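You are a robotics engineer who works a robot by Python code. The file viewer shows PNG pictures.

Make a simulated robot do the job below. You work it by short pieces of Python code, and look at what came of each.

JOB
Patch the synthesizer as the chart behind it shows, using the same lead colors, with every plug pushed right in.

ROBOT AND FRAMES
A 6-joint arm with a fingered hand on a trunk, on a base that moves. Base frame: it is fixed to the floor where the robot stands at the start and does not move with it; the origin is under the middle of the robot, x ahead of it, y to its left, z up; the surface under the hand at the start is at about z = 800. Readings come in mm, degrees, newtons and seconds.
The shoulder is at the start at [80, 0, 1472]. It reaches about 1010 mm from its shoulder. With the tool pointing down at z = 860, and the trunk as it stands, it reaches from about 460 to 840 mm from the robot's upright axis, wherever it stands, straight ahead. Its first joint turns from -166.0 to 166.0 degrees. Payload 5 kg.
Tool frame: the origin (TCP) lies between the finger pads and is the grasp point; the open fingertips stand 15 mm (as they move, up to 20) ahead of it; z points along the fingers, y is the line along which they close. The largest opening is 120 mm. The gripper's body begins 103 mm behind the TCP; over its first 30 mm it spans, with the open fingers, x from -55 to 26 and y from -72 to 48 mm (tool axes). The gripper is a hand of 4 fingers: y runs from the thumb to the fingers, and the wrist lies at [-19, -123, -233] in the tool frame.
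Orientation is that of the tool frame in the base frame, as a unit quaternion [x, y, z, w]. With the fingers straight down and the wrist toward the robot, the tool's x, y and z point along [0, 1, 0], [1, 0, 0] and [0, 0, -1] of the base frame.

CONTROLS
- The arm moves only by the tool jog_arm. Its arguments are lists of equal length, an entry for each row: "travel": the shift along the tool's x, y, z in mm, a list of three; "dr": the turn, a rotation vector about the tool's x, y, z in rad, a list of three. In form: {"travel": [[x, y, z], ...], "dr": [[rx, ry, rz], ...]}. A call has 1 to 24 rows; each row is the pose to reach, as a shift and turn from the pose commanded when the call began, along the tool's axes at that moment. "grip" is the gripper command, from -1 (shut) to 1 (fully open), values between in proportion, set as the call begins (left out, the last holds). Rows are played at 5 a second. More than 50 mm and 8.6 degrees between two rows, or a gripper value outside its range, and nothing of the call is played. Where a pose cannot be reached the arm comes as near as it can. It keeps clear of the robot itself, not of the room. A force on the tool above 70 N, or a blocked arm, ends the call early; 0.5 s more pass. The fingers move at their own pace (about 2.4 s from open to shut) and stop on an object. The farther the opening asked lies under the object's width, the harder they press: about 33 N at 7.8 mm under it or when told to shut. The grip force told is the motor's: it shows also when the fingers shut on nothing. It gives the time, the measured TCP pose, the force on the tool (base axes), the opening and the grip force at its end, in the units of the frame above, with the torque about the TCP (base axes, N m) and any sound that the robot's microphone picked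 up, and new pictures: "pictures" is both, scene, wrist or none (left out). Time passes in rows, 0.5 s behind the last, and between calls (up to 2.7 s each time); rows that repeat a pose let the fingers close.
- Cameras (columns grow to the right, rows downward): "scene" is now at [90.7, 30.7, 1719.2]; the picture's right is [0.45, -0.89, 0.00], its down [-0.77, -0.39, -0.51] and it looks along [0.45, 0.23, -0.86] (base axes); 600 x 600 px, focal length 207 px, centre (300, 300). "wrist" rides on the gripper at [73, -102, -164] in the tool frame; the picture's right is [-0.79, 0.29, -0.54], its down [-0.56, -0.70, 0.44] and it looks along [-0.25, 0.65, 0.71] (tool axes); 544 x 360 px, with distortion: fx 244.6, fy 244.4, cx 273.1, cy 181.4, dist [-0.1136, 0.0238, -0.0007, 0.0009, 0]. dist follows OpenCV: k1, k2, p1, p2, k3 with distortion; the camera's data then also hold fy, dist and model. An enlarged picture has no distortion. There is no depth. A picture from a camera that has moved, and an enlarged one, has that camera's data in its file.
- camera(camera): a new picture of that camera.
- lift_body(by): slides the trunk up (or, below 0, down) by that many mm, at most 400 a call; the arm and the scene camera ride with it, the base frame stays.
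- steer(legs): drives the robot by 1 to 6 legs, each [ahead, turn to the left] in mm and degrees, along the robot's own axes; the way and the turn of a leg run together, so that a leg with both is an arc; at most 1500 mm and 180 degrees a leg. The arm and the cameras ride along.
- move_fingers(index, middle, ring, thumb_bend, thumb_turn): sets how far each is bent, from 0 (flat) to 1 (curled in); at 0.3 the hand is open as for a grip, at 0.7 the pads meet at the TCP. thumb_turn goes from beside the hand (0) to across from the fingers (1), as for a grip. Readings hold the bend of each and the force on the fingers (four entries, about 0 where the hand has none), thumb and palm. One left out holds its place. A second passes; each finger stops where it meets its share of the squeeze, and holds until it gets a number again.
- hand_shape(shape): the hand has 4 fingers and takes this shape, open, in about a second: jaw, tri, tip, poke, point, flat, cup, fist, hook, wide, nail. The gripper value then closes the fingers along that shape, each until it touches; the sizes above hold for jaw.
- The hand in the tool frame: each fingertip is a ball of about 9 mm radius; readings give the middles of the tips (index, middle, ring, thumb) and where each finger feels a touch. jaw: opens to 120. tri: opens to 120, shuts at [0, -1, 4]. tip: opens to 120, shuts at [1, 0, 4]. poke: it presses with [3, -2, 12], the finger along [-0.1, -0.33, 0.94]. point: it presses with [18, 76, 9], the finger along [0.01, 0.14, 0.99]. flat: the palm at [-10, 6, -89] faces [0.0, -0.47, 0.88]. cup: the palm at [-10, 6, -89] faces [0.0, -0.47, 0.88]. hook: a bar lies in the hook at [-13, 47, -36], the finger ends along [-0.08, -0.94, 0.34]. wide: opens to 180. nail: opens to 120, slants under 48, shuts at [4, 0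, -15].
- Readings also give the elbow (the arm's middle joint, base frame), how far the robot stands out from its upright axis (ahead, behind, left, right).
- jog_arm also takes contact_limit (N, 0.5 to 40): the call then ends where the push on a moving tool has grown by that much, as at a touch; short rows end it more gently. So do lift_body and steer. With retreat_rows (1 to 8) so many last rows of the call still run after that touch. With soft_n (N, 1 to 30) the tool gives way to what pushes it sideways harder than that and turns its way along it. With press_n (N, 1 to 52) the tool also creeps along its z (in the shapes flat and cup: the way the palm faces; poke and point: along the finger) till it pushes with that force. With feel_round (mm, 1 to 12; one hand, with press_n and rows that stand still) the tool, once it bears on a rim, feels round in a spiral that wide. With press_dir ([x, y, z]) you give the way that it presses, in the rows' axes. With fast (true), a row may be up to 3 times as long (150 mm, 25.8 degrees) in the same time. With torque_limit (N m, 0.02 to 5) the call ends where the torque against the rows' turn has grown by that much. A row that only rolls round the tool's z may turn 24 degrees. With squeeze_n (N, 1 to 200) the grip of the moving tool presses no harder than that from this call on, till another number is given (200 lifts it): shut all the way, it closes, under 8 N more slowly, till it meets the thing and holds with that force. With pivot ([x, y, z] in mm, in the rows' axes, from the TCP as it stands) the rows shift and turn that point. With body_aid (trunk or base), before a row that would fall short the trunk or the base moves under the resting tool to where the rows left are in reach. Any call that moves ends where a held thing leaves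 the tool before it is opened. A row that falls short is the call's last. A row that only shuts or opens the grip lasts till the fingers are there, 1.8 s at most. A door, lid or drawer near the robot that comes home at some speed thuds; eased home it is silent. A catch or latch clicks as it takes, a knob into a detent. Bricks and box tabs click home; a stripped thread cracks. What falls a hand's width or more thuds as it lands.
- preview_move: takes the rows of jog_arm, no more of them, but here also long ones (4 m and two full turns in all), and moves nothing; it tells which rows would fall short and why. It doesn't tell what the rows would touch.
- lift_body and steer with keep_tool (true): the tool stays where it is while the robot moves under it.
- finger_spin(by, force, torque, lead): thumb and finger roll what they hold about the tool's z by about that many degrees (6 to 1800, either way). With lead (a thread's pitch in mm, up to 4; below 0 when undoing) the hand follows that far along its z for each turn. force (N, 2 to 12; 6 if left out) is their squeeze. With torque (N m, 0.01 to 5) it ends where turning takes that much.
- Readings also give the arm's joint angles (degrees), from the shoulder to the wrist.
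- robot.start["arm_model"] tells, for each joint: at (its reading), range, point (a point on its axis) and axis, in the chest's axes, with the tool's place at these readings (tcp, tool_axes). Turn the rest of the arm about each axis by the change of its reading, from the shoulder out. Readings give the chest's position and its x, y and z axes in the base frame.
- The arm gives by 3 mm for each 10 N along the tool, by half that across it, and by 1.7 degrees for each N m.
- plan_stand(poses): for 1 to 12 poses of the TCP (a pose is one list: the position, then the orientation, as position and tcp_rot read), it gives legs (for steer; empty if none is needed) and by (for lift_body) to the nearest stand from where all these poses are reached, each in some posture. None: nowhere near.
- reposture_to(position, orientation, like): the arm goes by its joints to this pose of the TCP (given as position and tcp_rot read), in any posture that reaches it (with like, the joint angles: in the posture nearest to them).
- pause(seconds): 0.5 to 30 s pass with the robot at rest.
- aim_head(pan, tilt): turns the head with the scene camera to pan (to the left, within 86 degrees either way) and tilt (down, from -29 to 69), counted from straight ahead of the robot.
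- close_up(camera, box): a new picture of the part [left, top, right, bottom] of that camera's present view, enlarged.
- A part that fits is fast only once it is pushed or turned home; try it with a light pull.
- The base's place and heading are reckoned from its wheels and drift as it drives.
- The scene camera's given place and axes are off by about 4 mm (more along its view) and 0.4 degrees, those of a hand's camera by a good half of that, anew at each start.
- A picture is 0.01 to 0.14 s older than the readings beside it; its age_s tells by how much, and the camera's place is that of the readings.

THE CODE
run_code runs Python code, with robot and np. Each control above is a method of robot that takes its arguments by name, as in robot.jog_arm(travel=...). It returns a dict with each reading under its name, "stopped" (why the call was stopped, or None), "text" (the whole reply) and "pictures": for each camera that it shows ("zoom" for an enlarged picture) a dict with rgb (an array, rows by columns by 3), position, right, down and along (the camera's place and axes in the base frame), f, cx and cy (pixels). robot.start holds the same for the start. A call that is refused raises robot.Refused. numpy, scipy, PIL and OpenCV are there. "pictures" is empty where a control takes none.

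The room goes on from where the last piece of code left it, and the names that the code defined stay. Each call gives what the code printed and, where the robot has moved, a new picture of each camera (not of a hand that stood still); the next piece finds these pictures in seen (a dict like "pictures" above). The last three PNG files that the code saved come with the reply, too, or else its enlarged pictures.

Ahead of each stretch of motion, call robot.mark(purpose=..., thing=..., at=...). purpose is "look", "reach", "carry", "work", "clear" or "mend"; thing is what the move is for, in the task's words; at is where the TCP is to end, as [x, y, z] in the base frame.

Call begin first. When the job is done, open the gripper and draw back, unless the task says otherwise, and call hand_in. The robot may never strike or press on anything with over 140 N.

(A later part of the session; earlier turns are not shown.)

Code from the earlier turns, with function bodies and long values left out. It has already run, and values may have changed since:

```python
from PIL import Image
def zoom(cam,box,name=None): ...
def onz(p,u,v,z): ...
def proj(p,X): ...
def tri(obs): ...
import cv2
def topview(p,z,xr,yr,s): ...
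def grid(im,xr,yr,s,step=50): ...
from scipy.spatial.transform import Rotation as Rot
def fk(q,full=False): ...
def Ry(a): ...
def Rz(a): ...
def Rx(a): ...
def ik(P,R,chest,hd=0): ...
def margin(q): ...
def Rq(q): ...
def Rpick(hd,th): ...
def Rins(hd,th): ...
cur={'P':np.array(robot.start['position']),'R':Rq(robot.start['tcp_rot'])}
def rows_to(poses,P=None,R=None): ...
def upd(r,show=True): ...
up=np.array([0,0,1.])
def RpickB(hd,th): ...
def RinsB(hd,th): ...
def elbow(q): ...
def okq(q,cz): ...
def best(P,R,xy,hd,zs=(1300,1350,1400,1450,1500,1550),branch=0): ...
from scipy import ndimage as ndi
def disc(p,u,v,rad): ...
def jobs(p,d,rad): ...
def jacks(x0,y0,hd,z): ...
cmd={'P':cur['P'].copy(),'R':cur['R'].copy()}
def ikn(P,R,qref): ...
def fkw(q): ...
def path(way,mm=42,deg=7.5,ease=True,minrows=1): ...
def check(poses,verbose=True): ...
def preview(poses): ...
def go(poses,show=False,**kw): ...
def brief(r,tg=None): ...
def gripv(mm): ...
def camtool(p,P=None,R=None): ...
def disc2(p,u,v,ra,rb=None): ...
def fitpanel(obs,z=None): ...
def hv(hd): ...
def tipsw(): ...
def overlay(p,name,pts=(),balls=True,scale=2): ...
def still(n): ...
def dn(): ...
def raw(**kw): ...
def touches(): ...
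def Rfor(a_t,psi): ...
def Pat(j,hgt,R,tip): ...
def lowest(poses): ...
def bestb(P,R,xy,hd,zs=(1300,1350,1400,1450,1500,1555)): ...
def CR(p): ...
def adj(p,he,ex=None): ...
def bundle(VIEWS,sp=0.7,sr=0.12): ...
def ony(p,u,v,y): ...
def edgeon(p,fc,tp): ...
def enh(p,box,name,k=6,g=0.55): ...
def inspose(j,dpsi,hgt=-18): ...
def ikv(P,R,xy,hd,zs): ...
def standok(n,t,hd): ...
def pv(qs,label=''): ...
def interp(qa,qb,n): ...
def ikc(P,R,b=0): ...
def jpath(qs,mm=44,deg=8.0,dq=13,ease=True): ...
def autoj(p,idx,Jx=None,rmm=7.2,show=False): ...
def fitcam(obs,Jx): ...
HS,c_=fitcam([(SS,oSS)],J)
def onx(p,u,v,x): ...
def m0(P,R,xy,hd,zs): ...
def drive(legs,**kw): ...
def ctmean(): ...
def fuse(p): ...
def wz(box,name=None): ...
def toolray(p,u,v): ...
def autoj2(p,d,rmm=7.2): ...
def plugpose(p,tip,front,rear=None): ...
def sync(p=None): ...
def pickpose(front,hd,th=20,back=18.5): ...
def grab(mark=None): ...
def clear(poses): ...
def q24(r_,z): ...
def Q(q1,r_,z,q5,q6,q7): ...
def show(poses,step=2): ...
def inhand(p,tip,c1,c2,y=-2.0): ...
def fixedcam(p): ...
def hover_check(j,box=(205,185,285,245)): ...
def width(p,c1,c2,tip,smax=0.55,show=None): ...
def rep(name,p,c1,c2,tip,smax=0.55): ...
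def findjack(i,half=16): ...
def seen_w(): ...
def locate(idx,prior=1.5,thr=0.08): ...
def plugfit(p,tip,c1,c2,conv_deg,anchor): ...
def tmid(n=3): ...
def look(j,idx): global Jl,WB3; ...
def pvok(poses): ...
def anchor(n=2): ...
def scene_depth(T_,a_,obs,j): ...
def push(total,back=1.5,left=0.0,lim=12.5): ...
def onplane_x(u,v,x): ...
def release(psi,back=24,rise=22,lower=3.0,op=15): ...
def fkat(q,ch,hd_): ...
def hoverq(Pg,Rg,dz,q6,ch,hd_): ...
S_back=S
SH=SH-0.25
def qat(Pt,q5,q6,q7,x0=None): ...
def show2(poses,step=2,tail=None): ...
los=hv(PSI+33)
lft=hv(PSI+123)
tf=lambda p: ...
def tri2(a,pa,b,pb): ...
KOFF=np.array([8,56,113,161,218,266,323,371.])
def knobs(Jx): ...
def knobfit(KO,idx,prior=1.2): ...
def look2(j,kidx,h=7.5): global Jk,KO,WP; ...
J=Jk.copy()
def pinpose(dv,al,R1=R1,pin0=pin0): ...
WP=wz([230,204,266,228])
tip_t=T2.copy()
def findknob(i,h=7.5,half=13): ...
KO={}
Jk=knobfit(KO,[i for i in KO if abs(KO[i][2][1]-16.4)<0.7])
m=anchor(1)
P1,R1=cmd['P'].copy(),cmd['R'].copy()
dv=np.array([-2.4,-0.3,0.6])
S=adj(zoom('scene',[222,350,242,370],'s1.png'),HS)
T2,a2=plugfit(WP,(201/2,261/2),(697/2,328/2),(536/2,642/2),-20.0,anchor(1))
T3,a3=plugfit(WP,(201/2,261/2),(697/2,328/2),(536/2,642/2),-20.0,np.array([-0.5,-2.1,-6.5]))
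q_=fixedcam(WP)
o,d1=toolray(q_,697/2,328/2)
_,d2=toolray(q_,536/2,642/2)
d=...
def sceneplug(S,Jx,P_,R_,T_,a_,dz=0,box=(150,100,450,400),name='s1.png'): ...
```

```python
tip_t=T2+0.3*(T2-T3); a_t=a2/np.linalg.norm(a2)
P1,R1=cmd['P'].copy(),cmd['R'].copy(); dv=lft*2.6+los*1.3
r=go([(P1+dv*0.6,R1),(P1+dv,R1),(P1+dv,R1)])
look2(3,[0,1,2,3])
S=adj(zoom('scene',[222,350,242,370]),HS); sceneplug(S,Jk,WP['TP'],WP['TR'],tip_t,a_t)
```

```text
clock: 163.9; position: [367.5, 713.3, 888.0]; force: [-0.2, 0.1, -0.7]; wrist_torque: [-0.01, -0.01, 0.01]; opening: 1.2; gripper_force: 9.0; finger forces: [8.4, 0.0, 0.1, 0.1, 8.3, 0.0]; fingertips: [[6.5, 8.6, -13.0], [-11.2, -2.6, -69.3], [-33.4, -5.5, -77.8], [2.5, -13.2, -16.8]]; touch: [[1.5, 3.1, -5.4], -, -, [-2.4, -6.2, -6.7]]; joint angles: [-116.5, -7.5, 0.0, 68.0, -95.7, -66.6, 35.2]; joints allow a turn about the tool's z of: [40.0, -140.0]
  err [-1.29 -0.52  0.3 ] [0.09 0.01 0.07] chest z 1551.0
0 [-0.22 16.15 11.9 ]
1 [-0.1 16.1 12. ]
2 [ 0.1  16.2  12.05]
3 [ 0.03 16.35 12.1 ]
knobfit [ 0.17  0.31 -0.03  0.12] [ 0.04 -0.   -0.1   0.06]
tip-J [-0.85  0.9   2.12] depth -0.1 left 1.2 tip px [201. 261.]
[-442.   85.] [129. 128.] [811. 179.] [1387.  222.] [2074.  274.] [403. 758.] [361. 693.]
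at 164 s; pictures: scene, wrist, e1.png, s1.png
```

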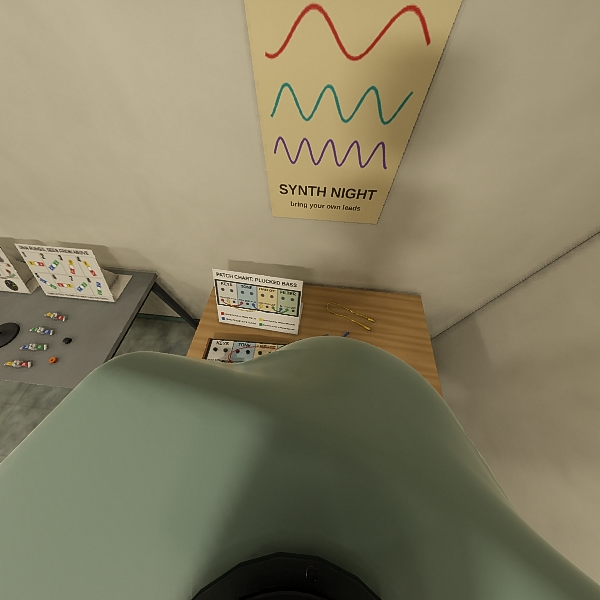

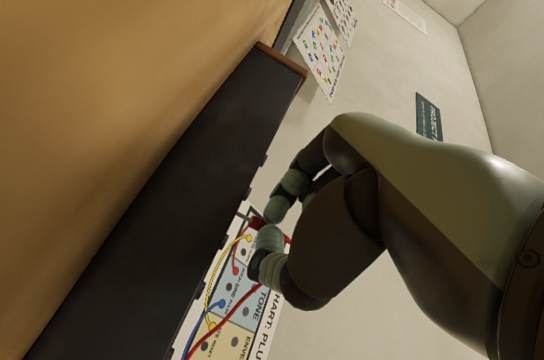

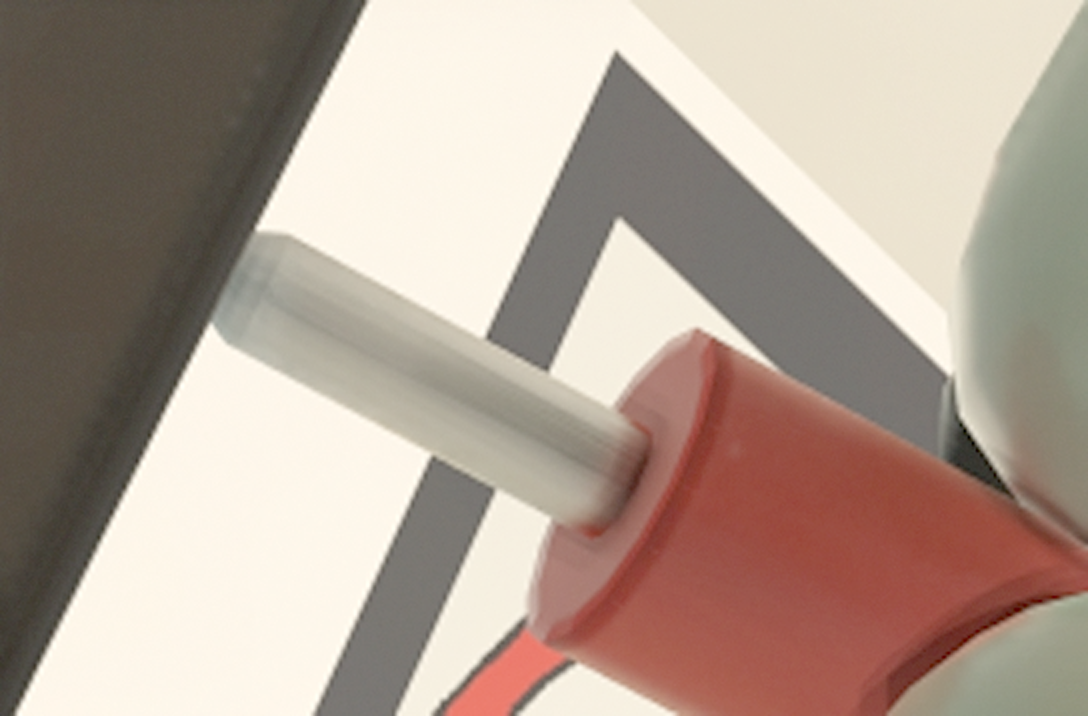

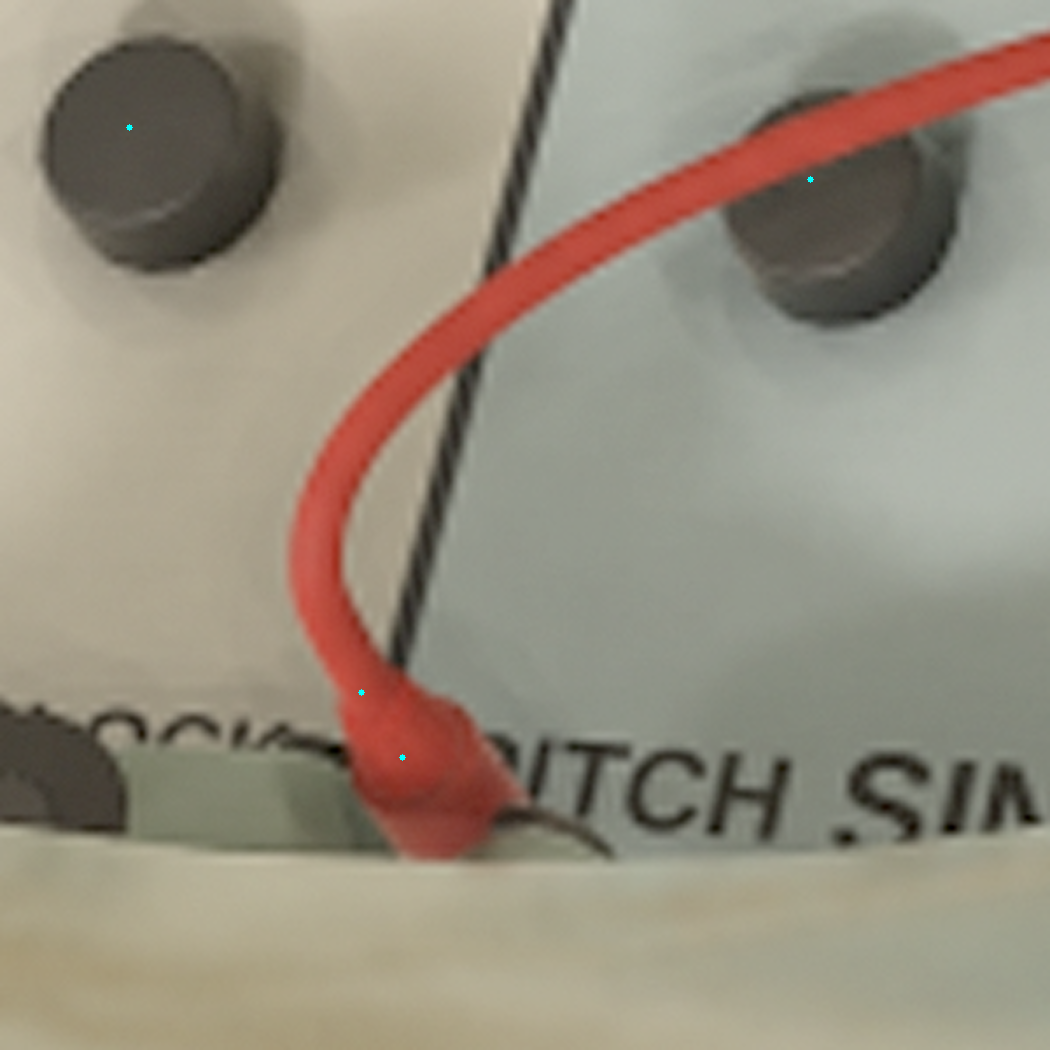

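```python
P1,R1=cmd['P'].copy(),cmd['R'].copy(); dv=-lft*1.2-los*0.1
r=go([(P1+dv,R1),(P1+dv,R1),(P1+dv-[0,0,1.4],R1),(P1+dv-[0.2,0.1,2.8],R1),(P1+dv-[0.5,0.3,4.2],R1),(P1+dv-[0.5,0.3,4.2],R1)])
look2(3,[0,1,2,3])
S=adj(zoom('scene',[222,350,242,370]),HS); sceneplug(S,Jk,WP['TP'],WP['TR'],tip_t,a_t); print(WP['position'])
```

```text
clock: 165.6; position: [367.9, 713.6, 883.5]; force: [-0.4, 0.4, 2.4]; wrist_torque: [0.01, -0.01, 0.01]; opening: 0.1; gripper_force: 20.1; finger forces: [17.0, 0.0, 0.1, 0.1, 16.4, 0.1]; fingertips: [[7.3, 8.7, -13.7], [-11.2, -2.6, -69.3], [-33.4, -5.5, -77.8], [2.6, -12.4, -17.0]]; touch: [[1.0, 4.3, -5.1], -, -, [-1.8, -4.6, -7.1]]; joint angles: [-116.3, -7.4, 0.0, 67.2, -96.1, -66.6, 36.1]; joints allow a turn about the tool's z of: [30.0, -140.0]
  err [-1.1   1.06  0.  ] [ 0.26 -0.15  0.06] chest z 1551.0
0 [-2.95 22.1  11.15]
1 [-2.82 22.35 11.25]
2 [-2.6  22.8  11.35]
3 [-0.02 27.95 11.45]
Traceback (most recent call last):
  File "code166", line 3, in <module>
    look2(3,[0,1,2,3])
    ~~~~~^^^^^^^^^^^^^
  File "code158", line 11, in look2
    Jk=knobfit(KO,[i for i in KO if abs(KO[i][2][1]-16.5)<0.6])
  File "code157", line 4, in knobfit
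    c=KO[idx[0]][0]['position']; K=knobs(J)+[0,0,7.5]
         ~~~^^^
IndexError: list index out of range
at 166 s; pictures: scene, wrist, 557_zoom.png, 559_zoom.png, 561_zoom.png
```

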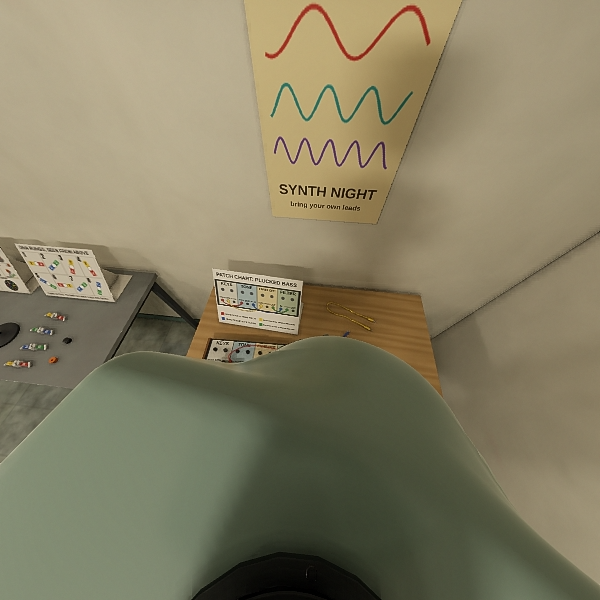

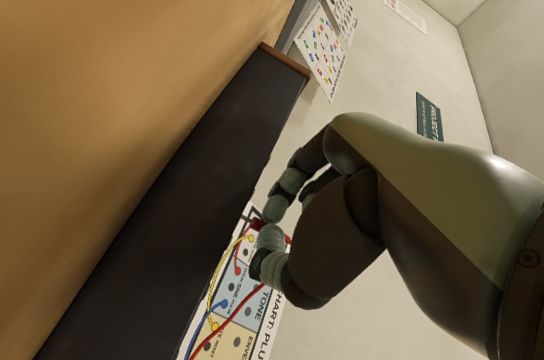

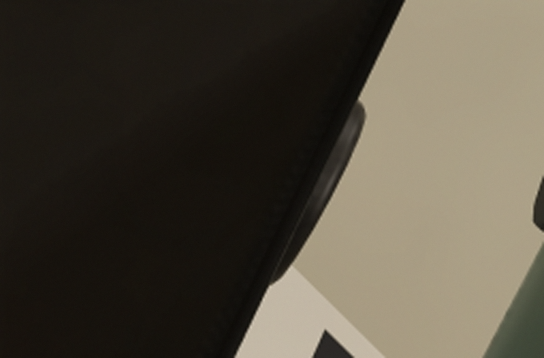

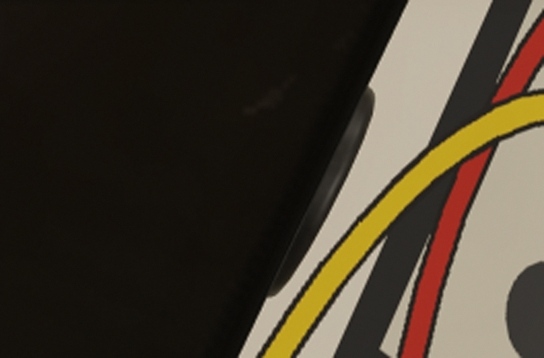

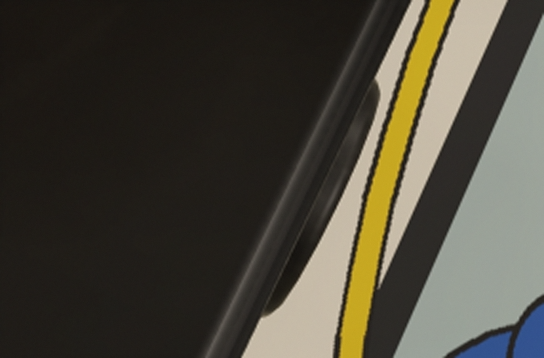

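```python
WP=wz([230,204,266,228]); enh(WP,[0,0,544,358],'e1.png',2,0.5); print(WP['position'],WP['TP'])
S=adj(zoom('scene',[222,350,242,370]),HS); sceneplug(S,Jk,WP['TP'],WP['TR'],tip_t,a_t)
```

```text
[210.54 592.78 837.93] [368.29 712.96 884.55]
[-442.   83.] [129. 126.] [811. 177.] [1387.  221.] [2074.  272.] [430. 766.] [390. 701.]
at 166 s; pictures: e1.png, s1.png
```

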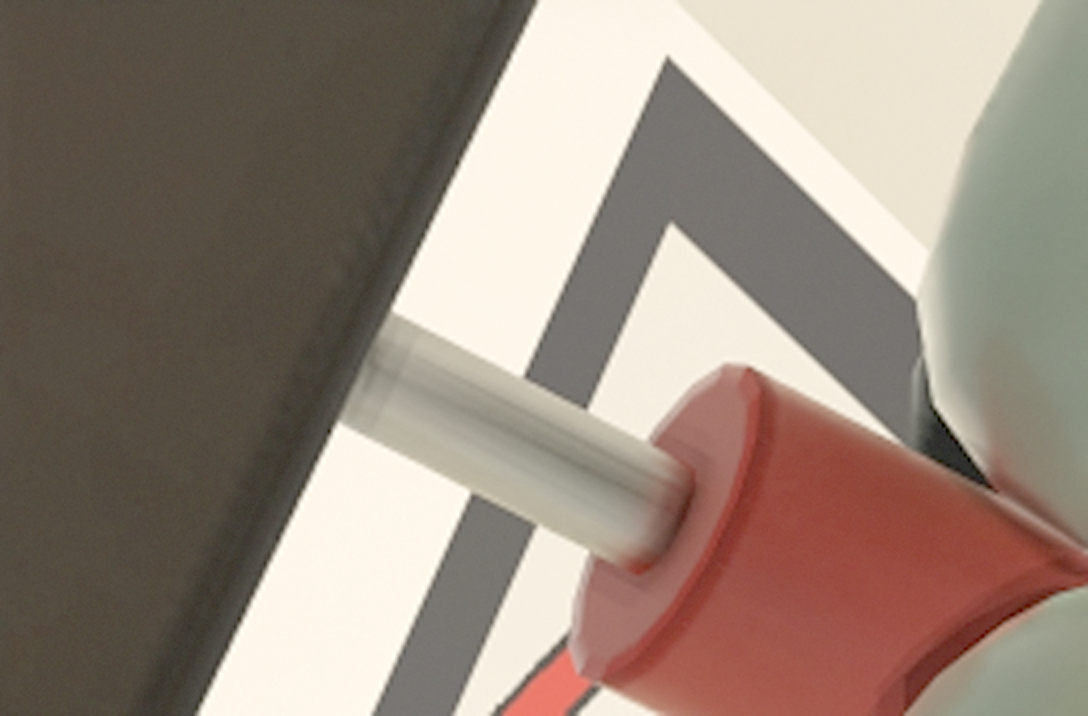

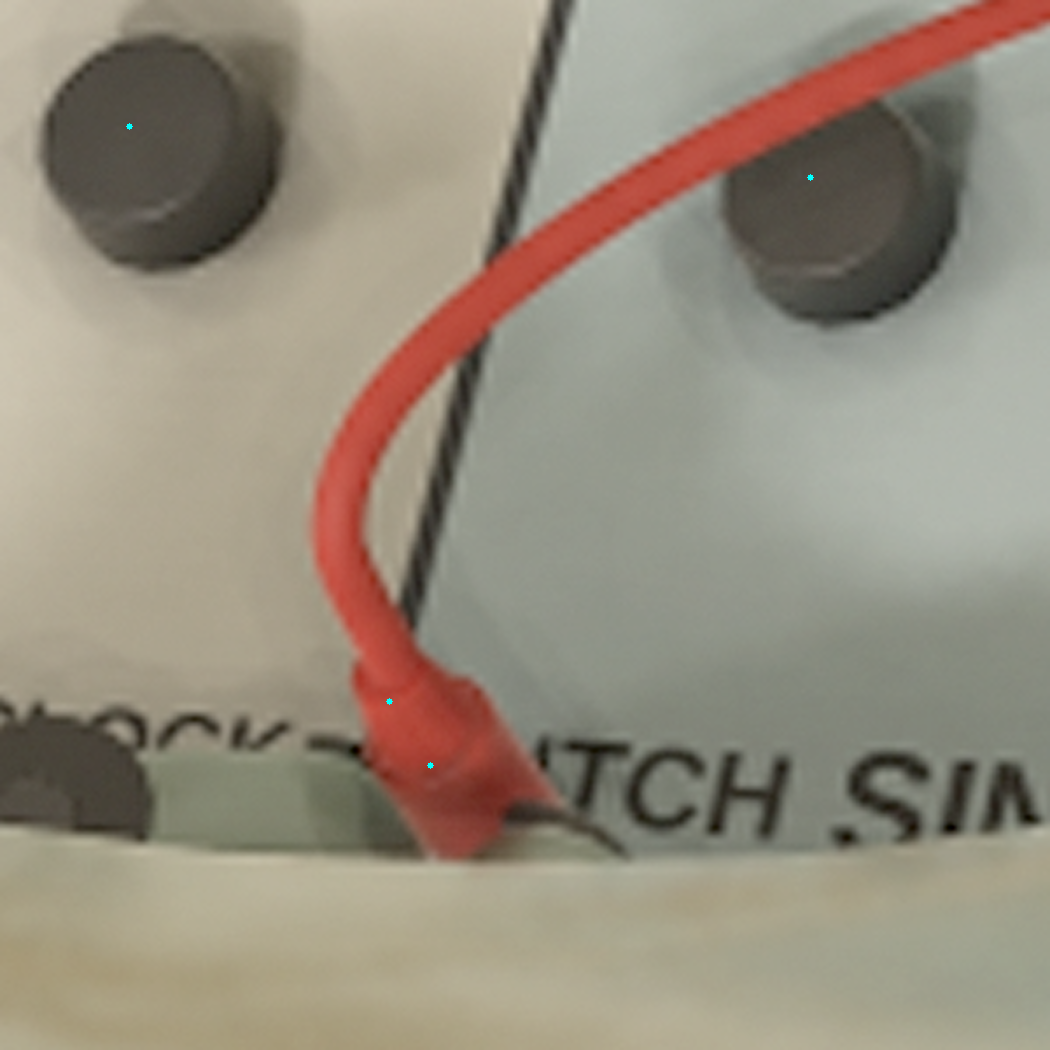

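```python
obx=autoj(S_back,[2,3,4,11],Jx=jacks(329.2,806.4,SH+0.25,854.1))
xf,e=fitpanel([(S_back,obx)],z=854.1); Jb=jacks(xf[0],xf[1],xf[2],854.1); print(xf,e)
box=(0,120,220,280); k=5
im=((np.asarray(S_back['rgb'])/255.)**0.6*255).astype('uint8'); im=cv2.resize(im[box[1]:box[3],box[0]:box[2]],None,fx=k,fy=k,interpolation=cv2.INTER_CUBIC)
def ring(im,p,X,r_,col):
    for t in np.linspace(0,2*np.pi,24,endpoint=False):
        u=(proj(p,X+r_*np.array([np.cos(t),np.sin(t),0]))-box[:2])*k; cv2.circle(im,(int(u[0]),int(u[1])),1,col,-1)
for X in knobs(Jb)[:4]: ring(im,S_back,X,8.4,(0,255,255)); ring(im,S_back,X+[0,0,10],7.8,(255,255,0))
for X in Jb[2:5]: ring(im,S_back,X,7.2,(0,255,255))
Image.fromarray(im).save('s1.png')
```

```text
[329.06 806.    17.91 853.9 ] 0.06039089579084168
at 166 s; pictures: s1.png
```

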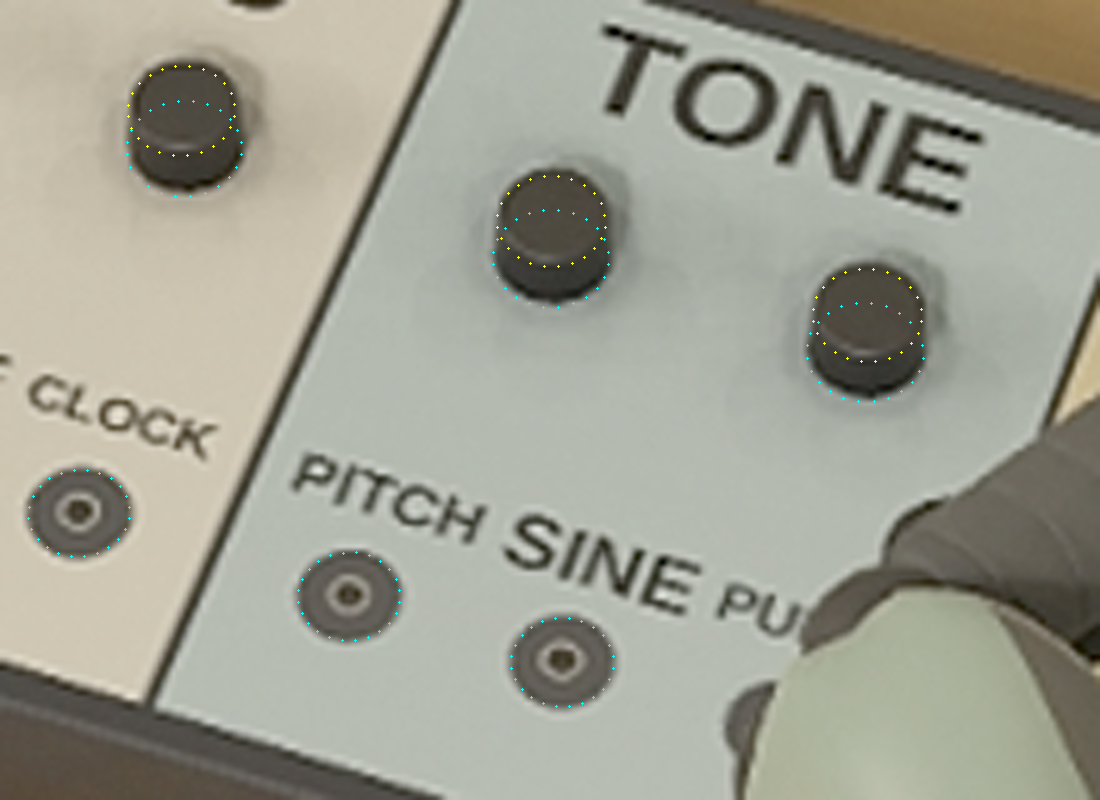

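```python
T2,a2=plugfit(WP,(261/2,319/2),(742/2,364/2),(583/2,678/2),-25.6,anchor(1))
q_=fixedcam(WP); o,d1=toolray(q_,742/2,364/2); _,d2=toolray(q_,583/2,678/2); print('dist by width',9.7/np.arccos(d1@d2),'by anchor',np.linalg.norm(T2-a2*13.6-o))
d=WP['TP']+WP['TR']@T2-Jk[3]; aw=WP['TR']@a2; print('tip-J',d,'depth %.1f left %.1f'%(d@los,d@lft),aw)
def knobs(Jx): 
    r_=(Jx[11]-Jx[0]); r_/=np.linalg.norm(r_); return Jx[0]+KOFF[:,None]*r_+np.cross(up,r_)*63.4
def sceneplug(S,Jx,P_,R_,T_,a_,dz=0,box=(150,100,450,400),name='s1.png'):
    Kk=knobs(Jx)+[0,0,11.5]; im=((np.asarray(S['rgb'])/255.)**0.6*255).astype('uint8').copy()
    im=cv2.resize(im[box[1]:box[3],box[0]:box[2]],None,fx=3.5,fy=3.5,interpolation=cv2.INTER_CUBIC)
    for X in list(Kk[:5])+[P_+R_@(T_-a_*s)+[0,0,dz] for s in (39,50)]:
        u=(proj(S,X)-box[:2])*3.5; cv2.circle(im,(int(u[0]),int(u[1])),3,(0,255,255),-1); print(np.round(u),end=' ')
    Image.fromarray(im).save(name)
sceneplug(S,Jk,WP['TP'],WP['TR'],T2,a2)
```

```text
touch mid [-0.4  -0.15 -6.1 ] spacing 9.1 out 1.3
a [ 0.98 -0.17 -0.1 ] theta -5.7 tip [32.38 -5.55 -8.4 ] front [19.07 -3.29 -7.07] tip len 13.6 pinch behind front 20.1 miss 0.2
dist by width 190.15399264551183 by anchor 190.41573990232627
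tip-J [-1.01 -1.2  -0.28] depth -1.5 left -0.3 [-0.22 -0.18 -0.96]
[-447.   73.] [125. 116.] [807. 167.] [1384.  211.] [2071.  262.] [419. 741.] [375. 666.]
at 166 s; pictures: s1.png
```

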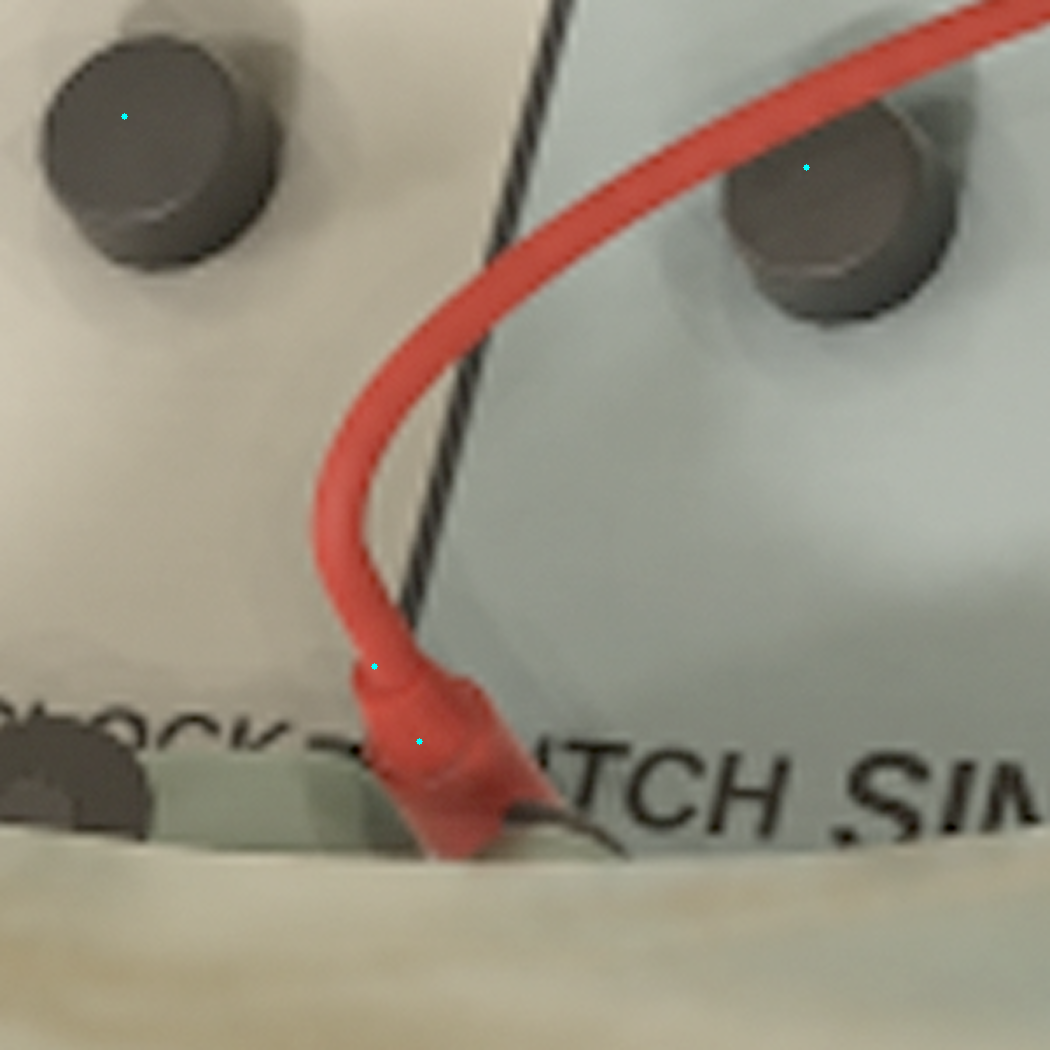

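```python
P1,R1=cmd['P'].copy(),cmd['R'].copy(); dv=np.array([-7.2,-5.8,0])
r=go([(P1+dv*k,R1) for k in (0.12,0.28,0.46,0.64,0.82,1,1,1)],press_n=2.5,press_dir=dn())
WP=wz([230,204,266,228]); enh(WP,[0,0,544,358],'e1.png',2,0.5); print(WP['position'],WP['TP'])
m=anchor(1); print('pinch-J',WP['TP']+WP['TR']@m-Jk[3])
```

```text
clock: 167.5; position: [361.9, 705.7, 880.8]; force: [-0.6, -0.5, 0.5]; mean force: [-0.23, 0.18, -0.54]; wrist_torque: [0.0, 0.0, -0.03]; opening: 0.1; gripper_force: 19.8; finger forces: [0.0, 0.0, 0.0, 0.0, 0.0, 0.1]; fingertips: [[6.2, 3.3, -15.7], [-11.2, -2.6, -69.3], [-33.4, -5.5, -77.8], [3.3, -7.8, -18.2]]; joint angles: [-118.3, -7.3, 0.0, 66.0, -95.5, -68.4, 36.9]; joints allow a turn about the tool's z of: [30.0, -140.0]
  err [ 0.1  -1.04 -2.7 ] [ 0.1  -0.16  0.07] chest z 1551.0
[205.31 585.65 834.29] [363.08 705.93 880.56]
touch mid [-0.4  -0.15 -6.1 ] spacing 9.1 out 1.3
pinch-J [ 1.49 -2.2  27.95]
at 167 s; pictures: scene, wrist, e1.png
```

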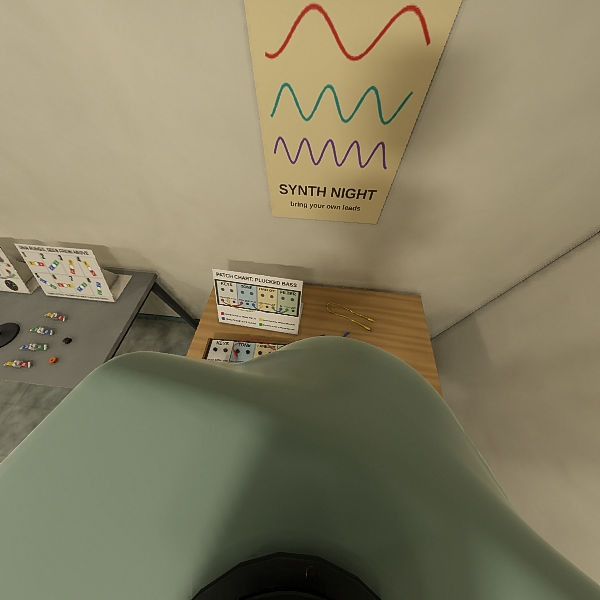

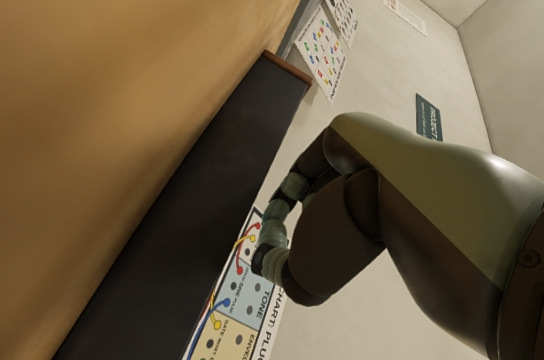

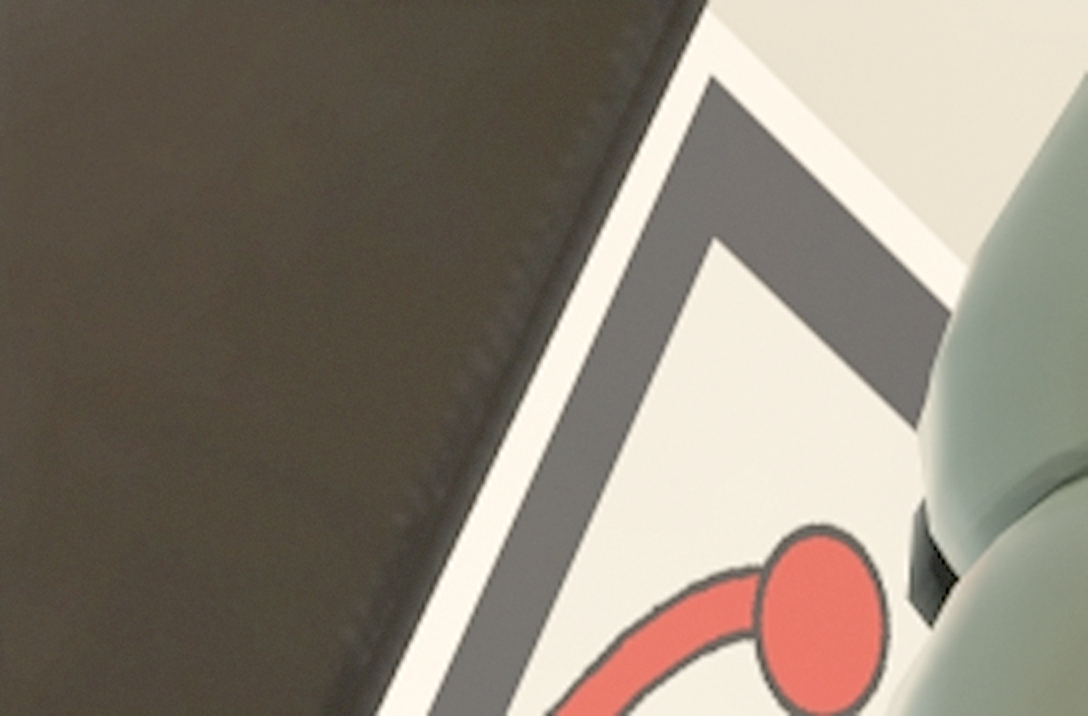

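```python
S=adj(zoom('scene',[205,318,285,378],'s1.png'),HS)
S3=adj(zoom('scene',[222,340,252,370],'s2.png'),HS)
```

```text
at 167 s; pictures: s1.png, s2.png
```

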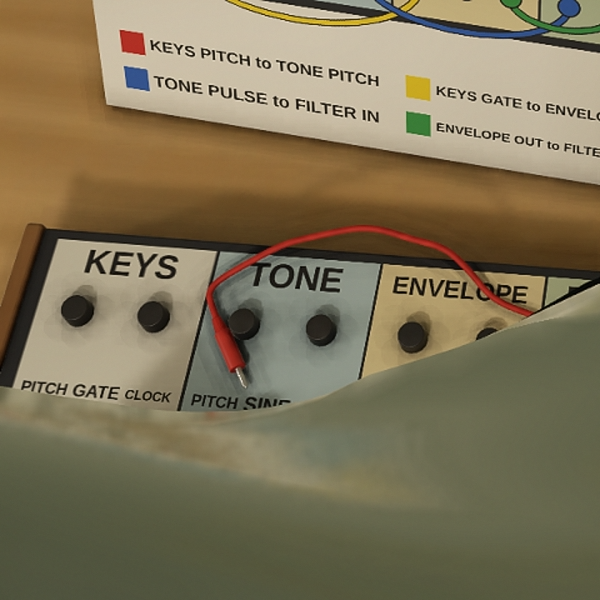

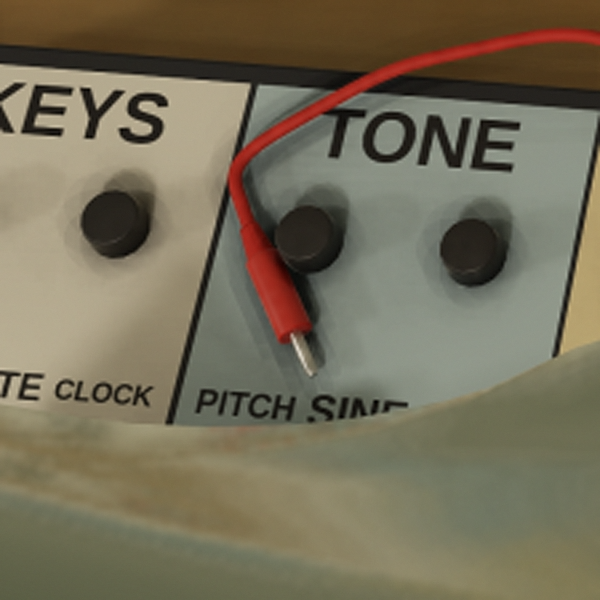

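```python
J=Jk.copy(); rw=hv(SH-90); fw=hv(SH)
def rb(X): return np.array([(X-J[0])@rw,(X-J[0])@fw,X[2]-854.1])
def XY(r_,b_,h=0): return J[0]+rw*r_+fw*b_+[0,0,h]
offs=rw*1.4-fw*1.0   # scene camera against the knobs
for nm,p,h in (('tip',(315,377),2),('front',(295,333),4.8),('rear',(263,261),5.5),('relief',(248,227),6)):
    print(nm,rb(onz(S3,*p,854.1+h)-offs))
print('knob',rb(onz(S3,305,234,865.6)-offs),rb(onz(S3,113,220,865.6)-offs))
def pickat(pin,hd_,th,h=9.8):
    R_=Rpick(hd_,th); X=np.array([pin[0],pin[1],854.1+h]); return X-R_@np.array([3.5,-0.8,-15.2]),R_
for nm,(pin,hd_,th) in dict(a=(XY(109,43),SH-175,-20),b=(XY(109,43),SH-175,-5),c=(XY(100,4),SH-180,20),d=(XY(100,4),SH-170,20)).items():
    P_,R_=pickat(pin,hd_,th); print(nm,[(np.round(q[[0,1,3,4,5,6]]).astype(int).tolist(),round(okq(q,1552))) for q in ik(P_,R_,cur['chest'],cur['hd'])],end=' '); clear([(P_,R_)])
print(cur['q'])
```

```text
tip [122.3  25.8   2. ]
front [114.6   36.94   4.8 ]
rear [100.77  56.41   5.5 ]
relief [94.22 65.7   6.  ]
knob [112.94  63.5   11.5 ] [56.9  63.04 11.5 ]
a [([-67, -10, 95, 23, -49, -67], 15), ([-67, -10, 95, -157, 49, 113], 7)] clearance chart 146 synth -8 table 35
b [([-61, -4, 91, 31, -64, -67], 19), ([-61, -4, 91, -149, 64, 113], 15)] clearance chart 137 synth -7 table 41
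c [([-58, 2, 80, 42, -77, -56], 24), ([-58, 2, 80, -138, 77, 124], 24)] clearance chart 155 synth -6 table 46
d [([-58, 6, 75, 42, -82, -64], 27), ([-58, 6, 75, -138, 82, 116], 26)] clearance chart 153 synth -6 table 46
[-118.3   -7.3    0.    66.   -95.5  -68.4   36.9]
at 167 s; pictures: none, as the robot has not moved
```

```python
HD1=SH-172; TH1=-15
Pa,Ra=pickat(XY(109,39),HD1,TH1)
Rmid=Rot.from_matrix([cmd['R'],Ra]).mean([0.6,0.4]).as_matrix()
ps=path([(cmd['P']*0.6+Pa*0.4+[0,0,38],Rmid),(Pa+[0,0,32],Ra)],mm=30,deg=7)
check(ps); clear(ps); lowest(ps); pvok(ps)
```

```text
[364. 706. 886.] [-117.  -10.   73.  -92.  -65.   33.] m 21 dq 7
[368. 708. 895.] [-113.  -14.   83.  -85.  -57.   26.] m 23 dq 10
[372. 709. 903.] [-108.  -16.   91.  -75.  -50.   17.] m 23 dq 9
[376. 711. 906.] [-103.  -18.   97.  -63.  -44.    7.] m 22 dq 12
[380. 712. 906.] [-97. -19. 102. -48. -39.  -7.] m 20 dq 15
[384. 713. 906.] [-90. -19. 105. -30. -38. -23.] m 18 dq 18
[388. 715. 904.] [-83. -18. 106. -12. -40. -39.] m 16 dq 18
[392. 716. 900.] [-77. -16. 107.   3. -45. -51.] m 15 dq 15
[395. 717. 895.] [-71. -14. 105.  14. -51. -60.] m 14 dq 11
[399. 718. 887.] [-66. -11. 102.  23. -58. -66.] m 15 dq 8
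[401. 719. 882.] [-64.  -9. 100.  26. -61. -68.] m 16 dq 3
clearance chart 166 synth -4 table 18
cam [205. 580. 849.]; camc [215. 582. 829.]; wrist [160. 552. 953.]; knuck [255. 731. 879.]; thenar [280. 634. 879.]; ring [429. 744. 926.]; 
every row is in reach
at 167 s; pictures: scene, wrist
```

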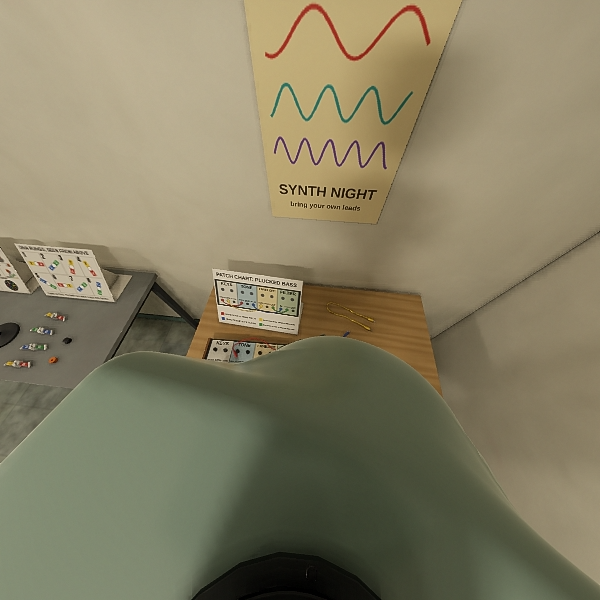

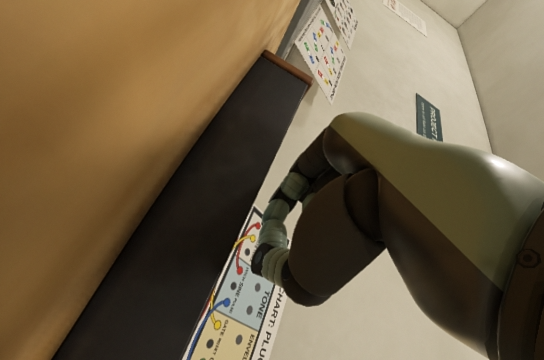

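```python
robot.mark(purpose='mend',thing='red plug that slipped onto the panel',at=Pa.tolist())
r=go(ps,grip=gripv(21))
WZ=wz([205,180,325,260]); enh(WZ,[0,0,544,358],'e1.png',2,0.7)
Jl=locate([2,3,4,5,6]); print(Jl[3]-J[3])
enh(WZ,[0,0,544,358],'e1.png',2,0.7)
```

```text
clock: 170.1; position: [401.3, 719.6, 881.3]; force: [0.6, 0.5, -0.1]; wrist_torque: [0.01, -0.01, 0.0]; opening: 20.9; gripper_force: 0.0; finger forces: [0.0, 0.0, 0.1, 0.0, 0.0, 0.0]; fingertips: [[4.1, 20.5, -14.0], [-11.0, -4.0, -54.5], [-33.3, -8.0, -64.9], [3.4, -20.6, -16.4]]; joint angles: [-63.9, -8.8, 0.0, 99.8, 26.6, -60.6, -68.4]; joints allow a turn about the tool's z of: [200.0, -130.0]
  err [ 0.44  0.55 -0.82] [0.18 0.19 0.12] chest z 1551.0
  jack 2 score 0.52 off (left,vert) [ 1.69 -0.64]
  jack 3 score 0.50 off (left,vert) [ 1.92 -1.15]
  jack 4 score 0.50 off (left,vert) [ 1.74 -1.45]
  jack 5 score 0.50 off (left,vert) [ 1.29 -2.02]
  jack 6 score 0.50 off (left,vert) [-0.2  -2.14]
  fit [-2.33 -1.18 -0.45  0.11  0.07 -0.29] cost 5.9 res [-0.85 -0.07  1.75  0.51 -0.24 -0.36  0.04 -0.34  0.04  0.33]
[-1.91 -0.93 -0.22]
at 170 s; pictures: scene, wrist, e1.png
```

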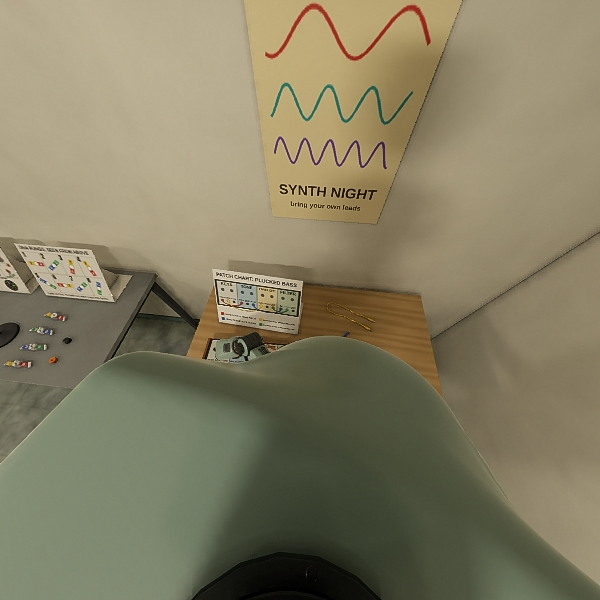

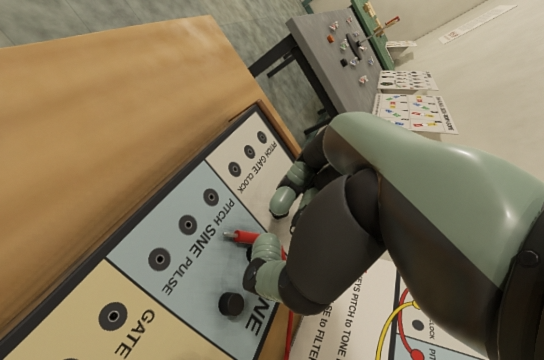

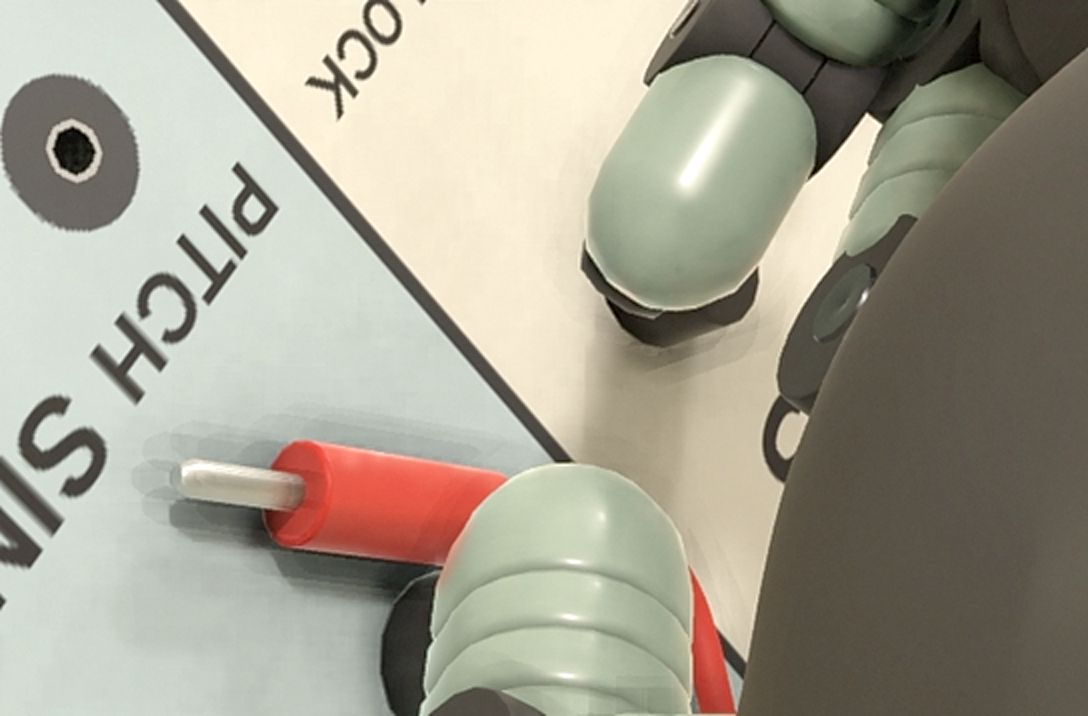

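```python
J=Jl.copy(); Jz=J[3,2]; J[:,2]=854.1
print('jack3 seen',rb(onz(WZ,74/2,151/2,Jz)))
for h in (3.5,4.85,6): print(h,'tip',rb(onz(WZ,180/2,478/2,Jz+h)),'front',rb(onz(WZ,297/2,494/2,Jz+h)),'mid',rb(onz(WZ,470/2,516/2,Jz+h)))
print(WZ['TP'],cmd['P'])
print('pinch now',rb(WZ['TP']+WZ['TR']@np.array([3.5,-0.8,-15.2])))
```

```text
jack3 seen [104.82  -0.02  -0.28]
3.5 tip [122.6   26.41   3.22] front [114.73  37.46   3.22] mid [101.48  55.76   3.22]
4.85 tip [123.41  25.8    4.57] front [115.61  36.76   4.57] mid [102.47  54.91   4.57]
6 tip [124.11  25.28   5.72] front [116.36  36.16   5.72] mid [103.32  54.18   5.72]
[401.73 719.54 881.05] [400.86 719.05 882.12]
pinch now [108.55  41.57  40.73]
at 170 s; pictures: none, as the robot has not moved
```

```python
cmd['P']=cmd['P']*0.4+WZ['TP']*0.6
Pa,Ra=pickat(XY(111,40.5),HD1,TH1); Pb,_=pickat(XY(102.5,41.5),HD1,TH1)
ps=[(Pa+[0,0,24],Ra),(Pa+[0,0,15],Ra),(Pa+[0,0,8],Ra),(Pa+[0,0,4],Ra),(Pa*0.7+Pb*0.3+[0,0,2.5],Ra),(Pa*0.3+Pb*0.7+[0,0,2],Ra),(Pb+[0,0,2],Ra)]
r=go(ps,contact_limit=3)
WZ=wz([205,180,325,260]); enh(WZ,[0,0,544,358],'e1.png',2,0.7)
print('pinch now',rb(WZ['TP']+WZ['TR']@np.array([3.5,-0.8,-15.2])))
```

```text
clock: 172.2; position: [400.2, 726.7, 851.7]; force: [0.5, -0.2, 1.0]; wrist_torque: [0.0, 0.04, 0.01]; opening: 20.7; gripper_force: 0.1; finger forces: [1.5, 0.0, 0.0, 0.0, 0.2, 0.0]; fingertips: [[3.8, 19.0, -15.4], [-11.0, -4.0, -54.5], [-33.3, -8.0, -64.9], [3.1, -19.7, -17.3]]; touch: [[9.4, 13.5, -6.5], -, -, -]; joint angles: [-64.8, -7.6, 0.0, 93.8, 27.4, -55.9, -69.9]; joints allow a turn about the tool's z of: [30.0, -130.0]
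  err [ 0.33  1.46 -0.42] [ 0.02 -0.08 -0.03] chest z 1551.0
pinch now [101.23  42.92  11.7 ]
at 172 s; pictures: scene, wrist, e1.png
```

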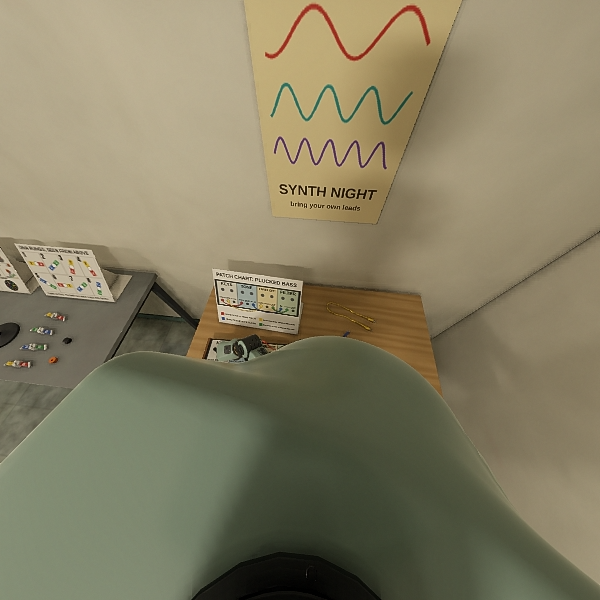

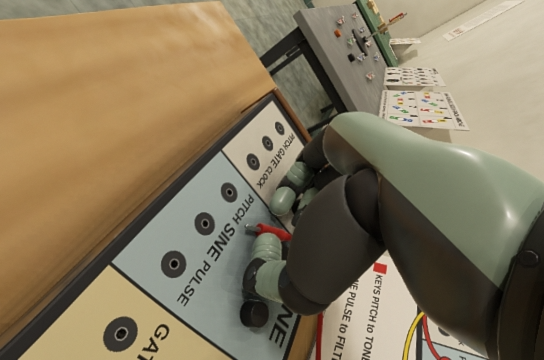

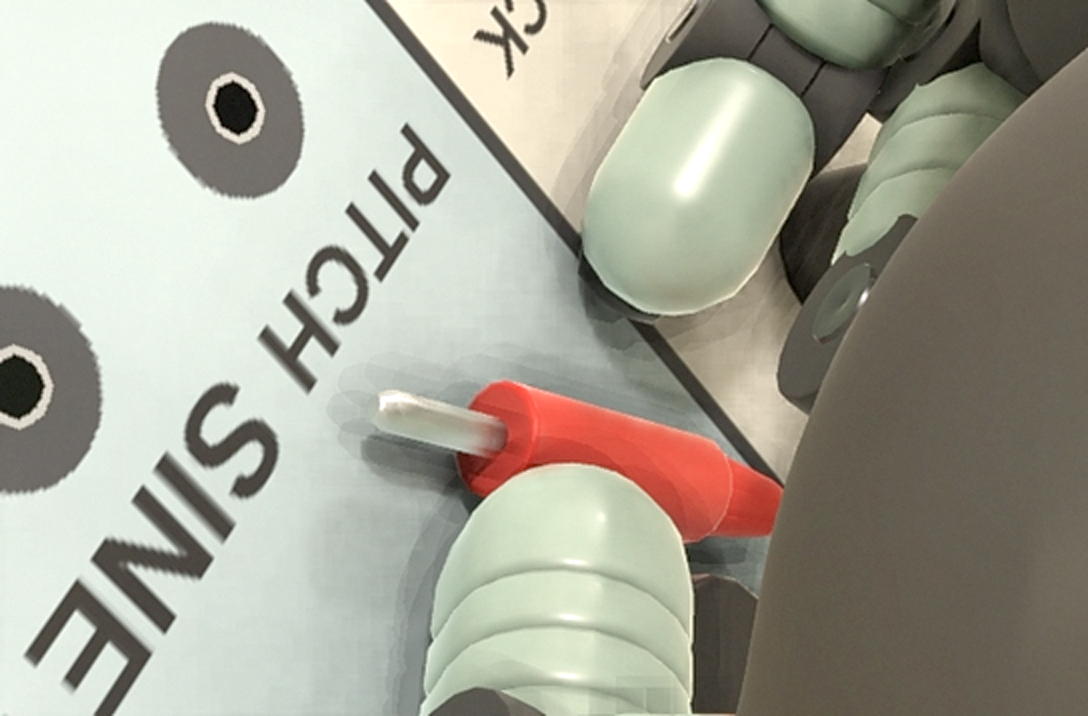

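```python
print('jack3 seen',rb(onz(WZ,235/2,107/2,854.1)))
print('tip',rb(onz(WZ,382/2,409/2,859)),'front',rb(onz(WZ,497/2,437/2,859)),'rear',rb(onz(WZ,703/2,492/2,859)))
print([rb(t) for t in tipsw()])
```

```text
jack3 seen [103.2    1.11   0.  ]
tip [116.1   25.33   4.9 ] front [109.13  36.29   4.9 ] rear [95.16 59.1   4.9 ]
[array([81.64, 39.15, 11.48]), array([103.84,  46.42,  53.09]), array([105.19,  65.62,  68.93]), array([119.94,  44.7 ,  13.5 ])]
at 172 s; pictures: none, as the robot has not moved
```

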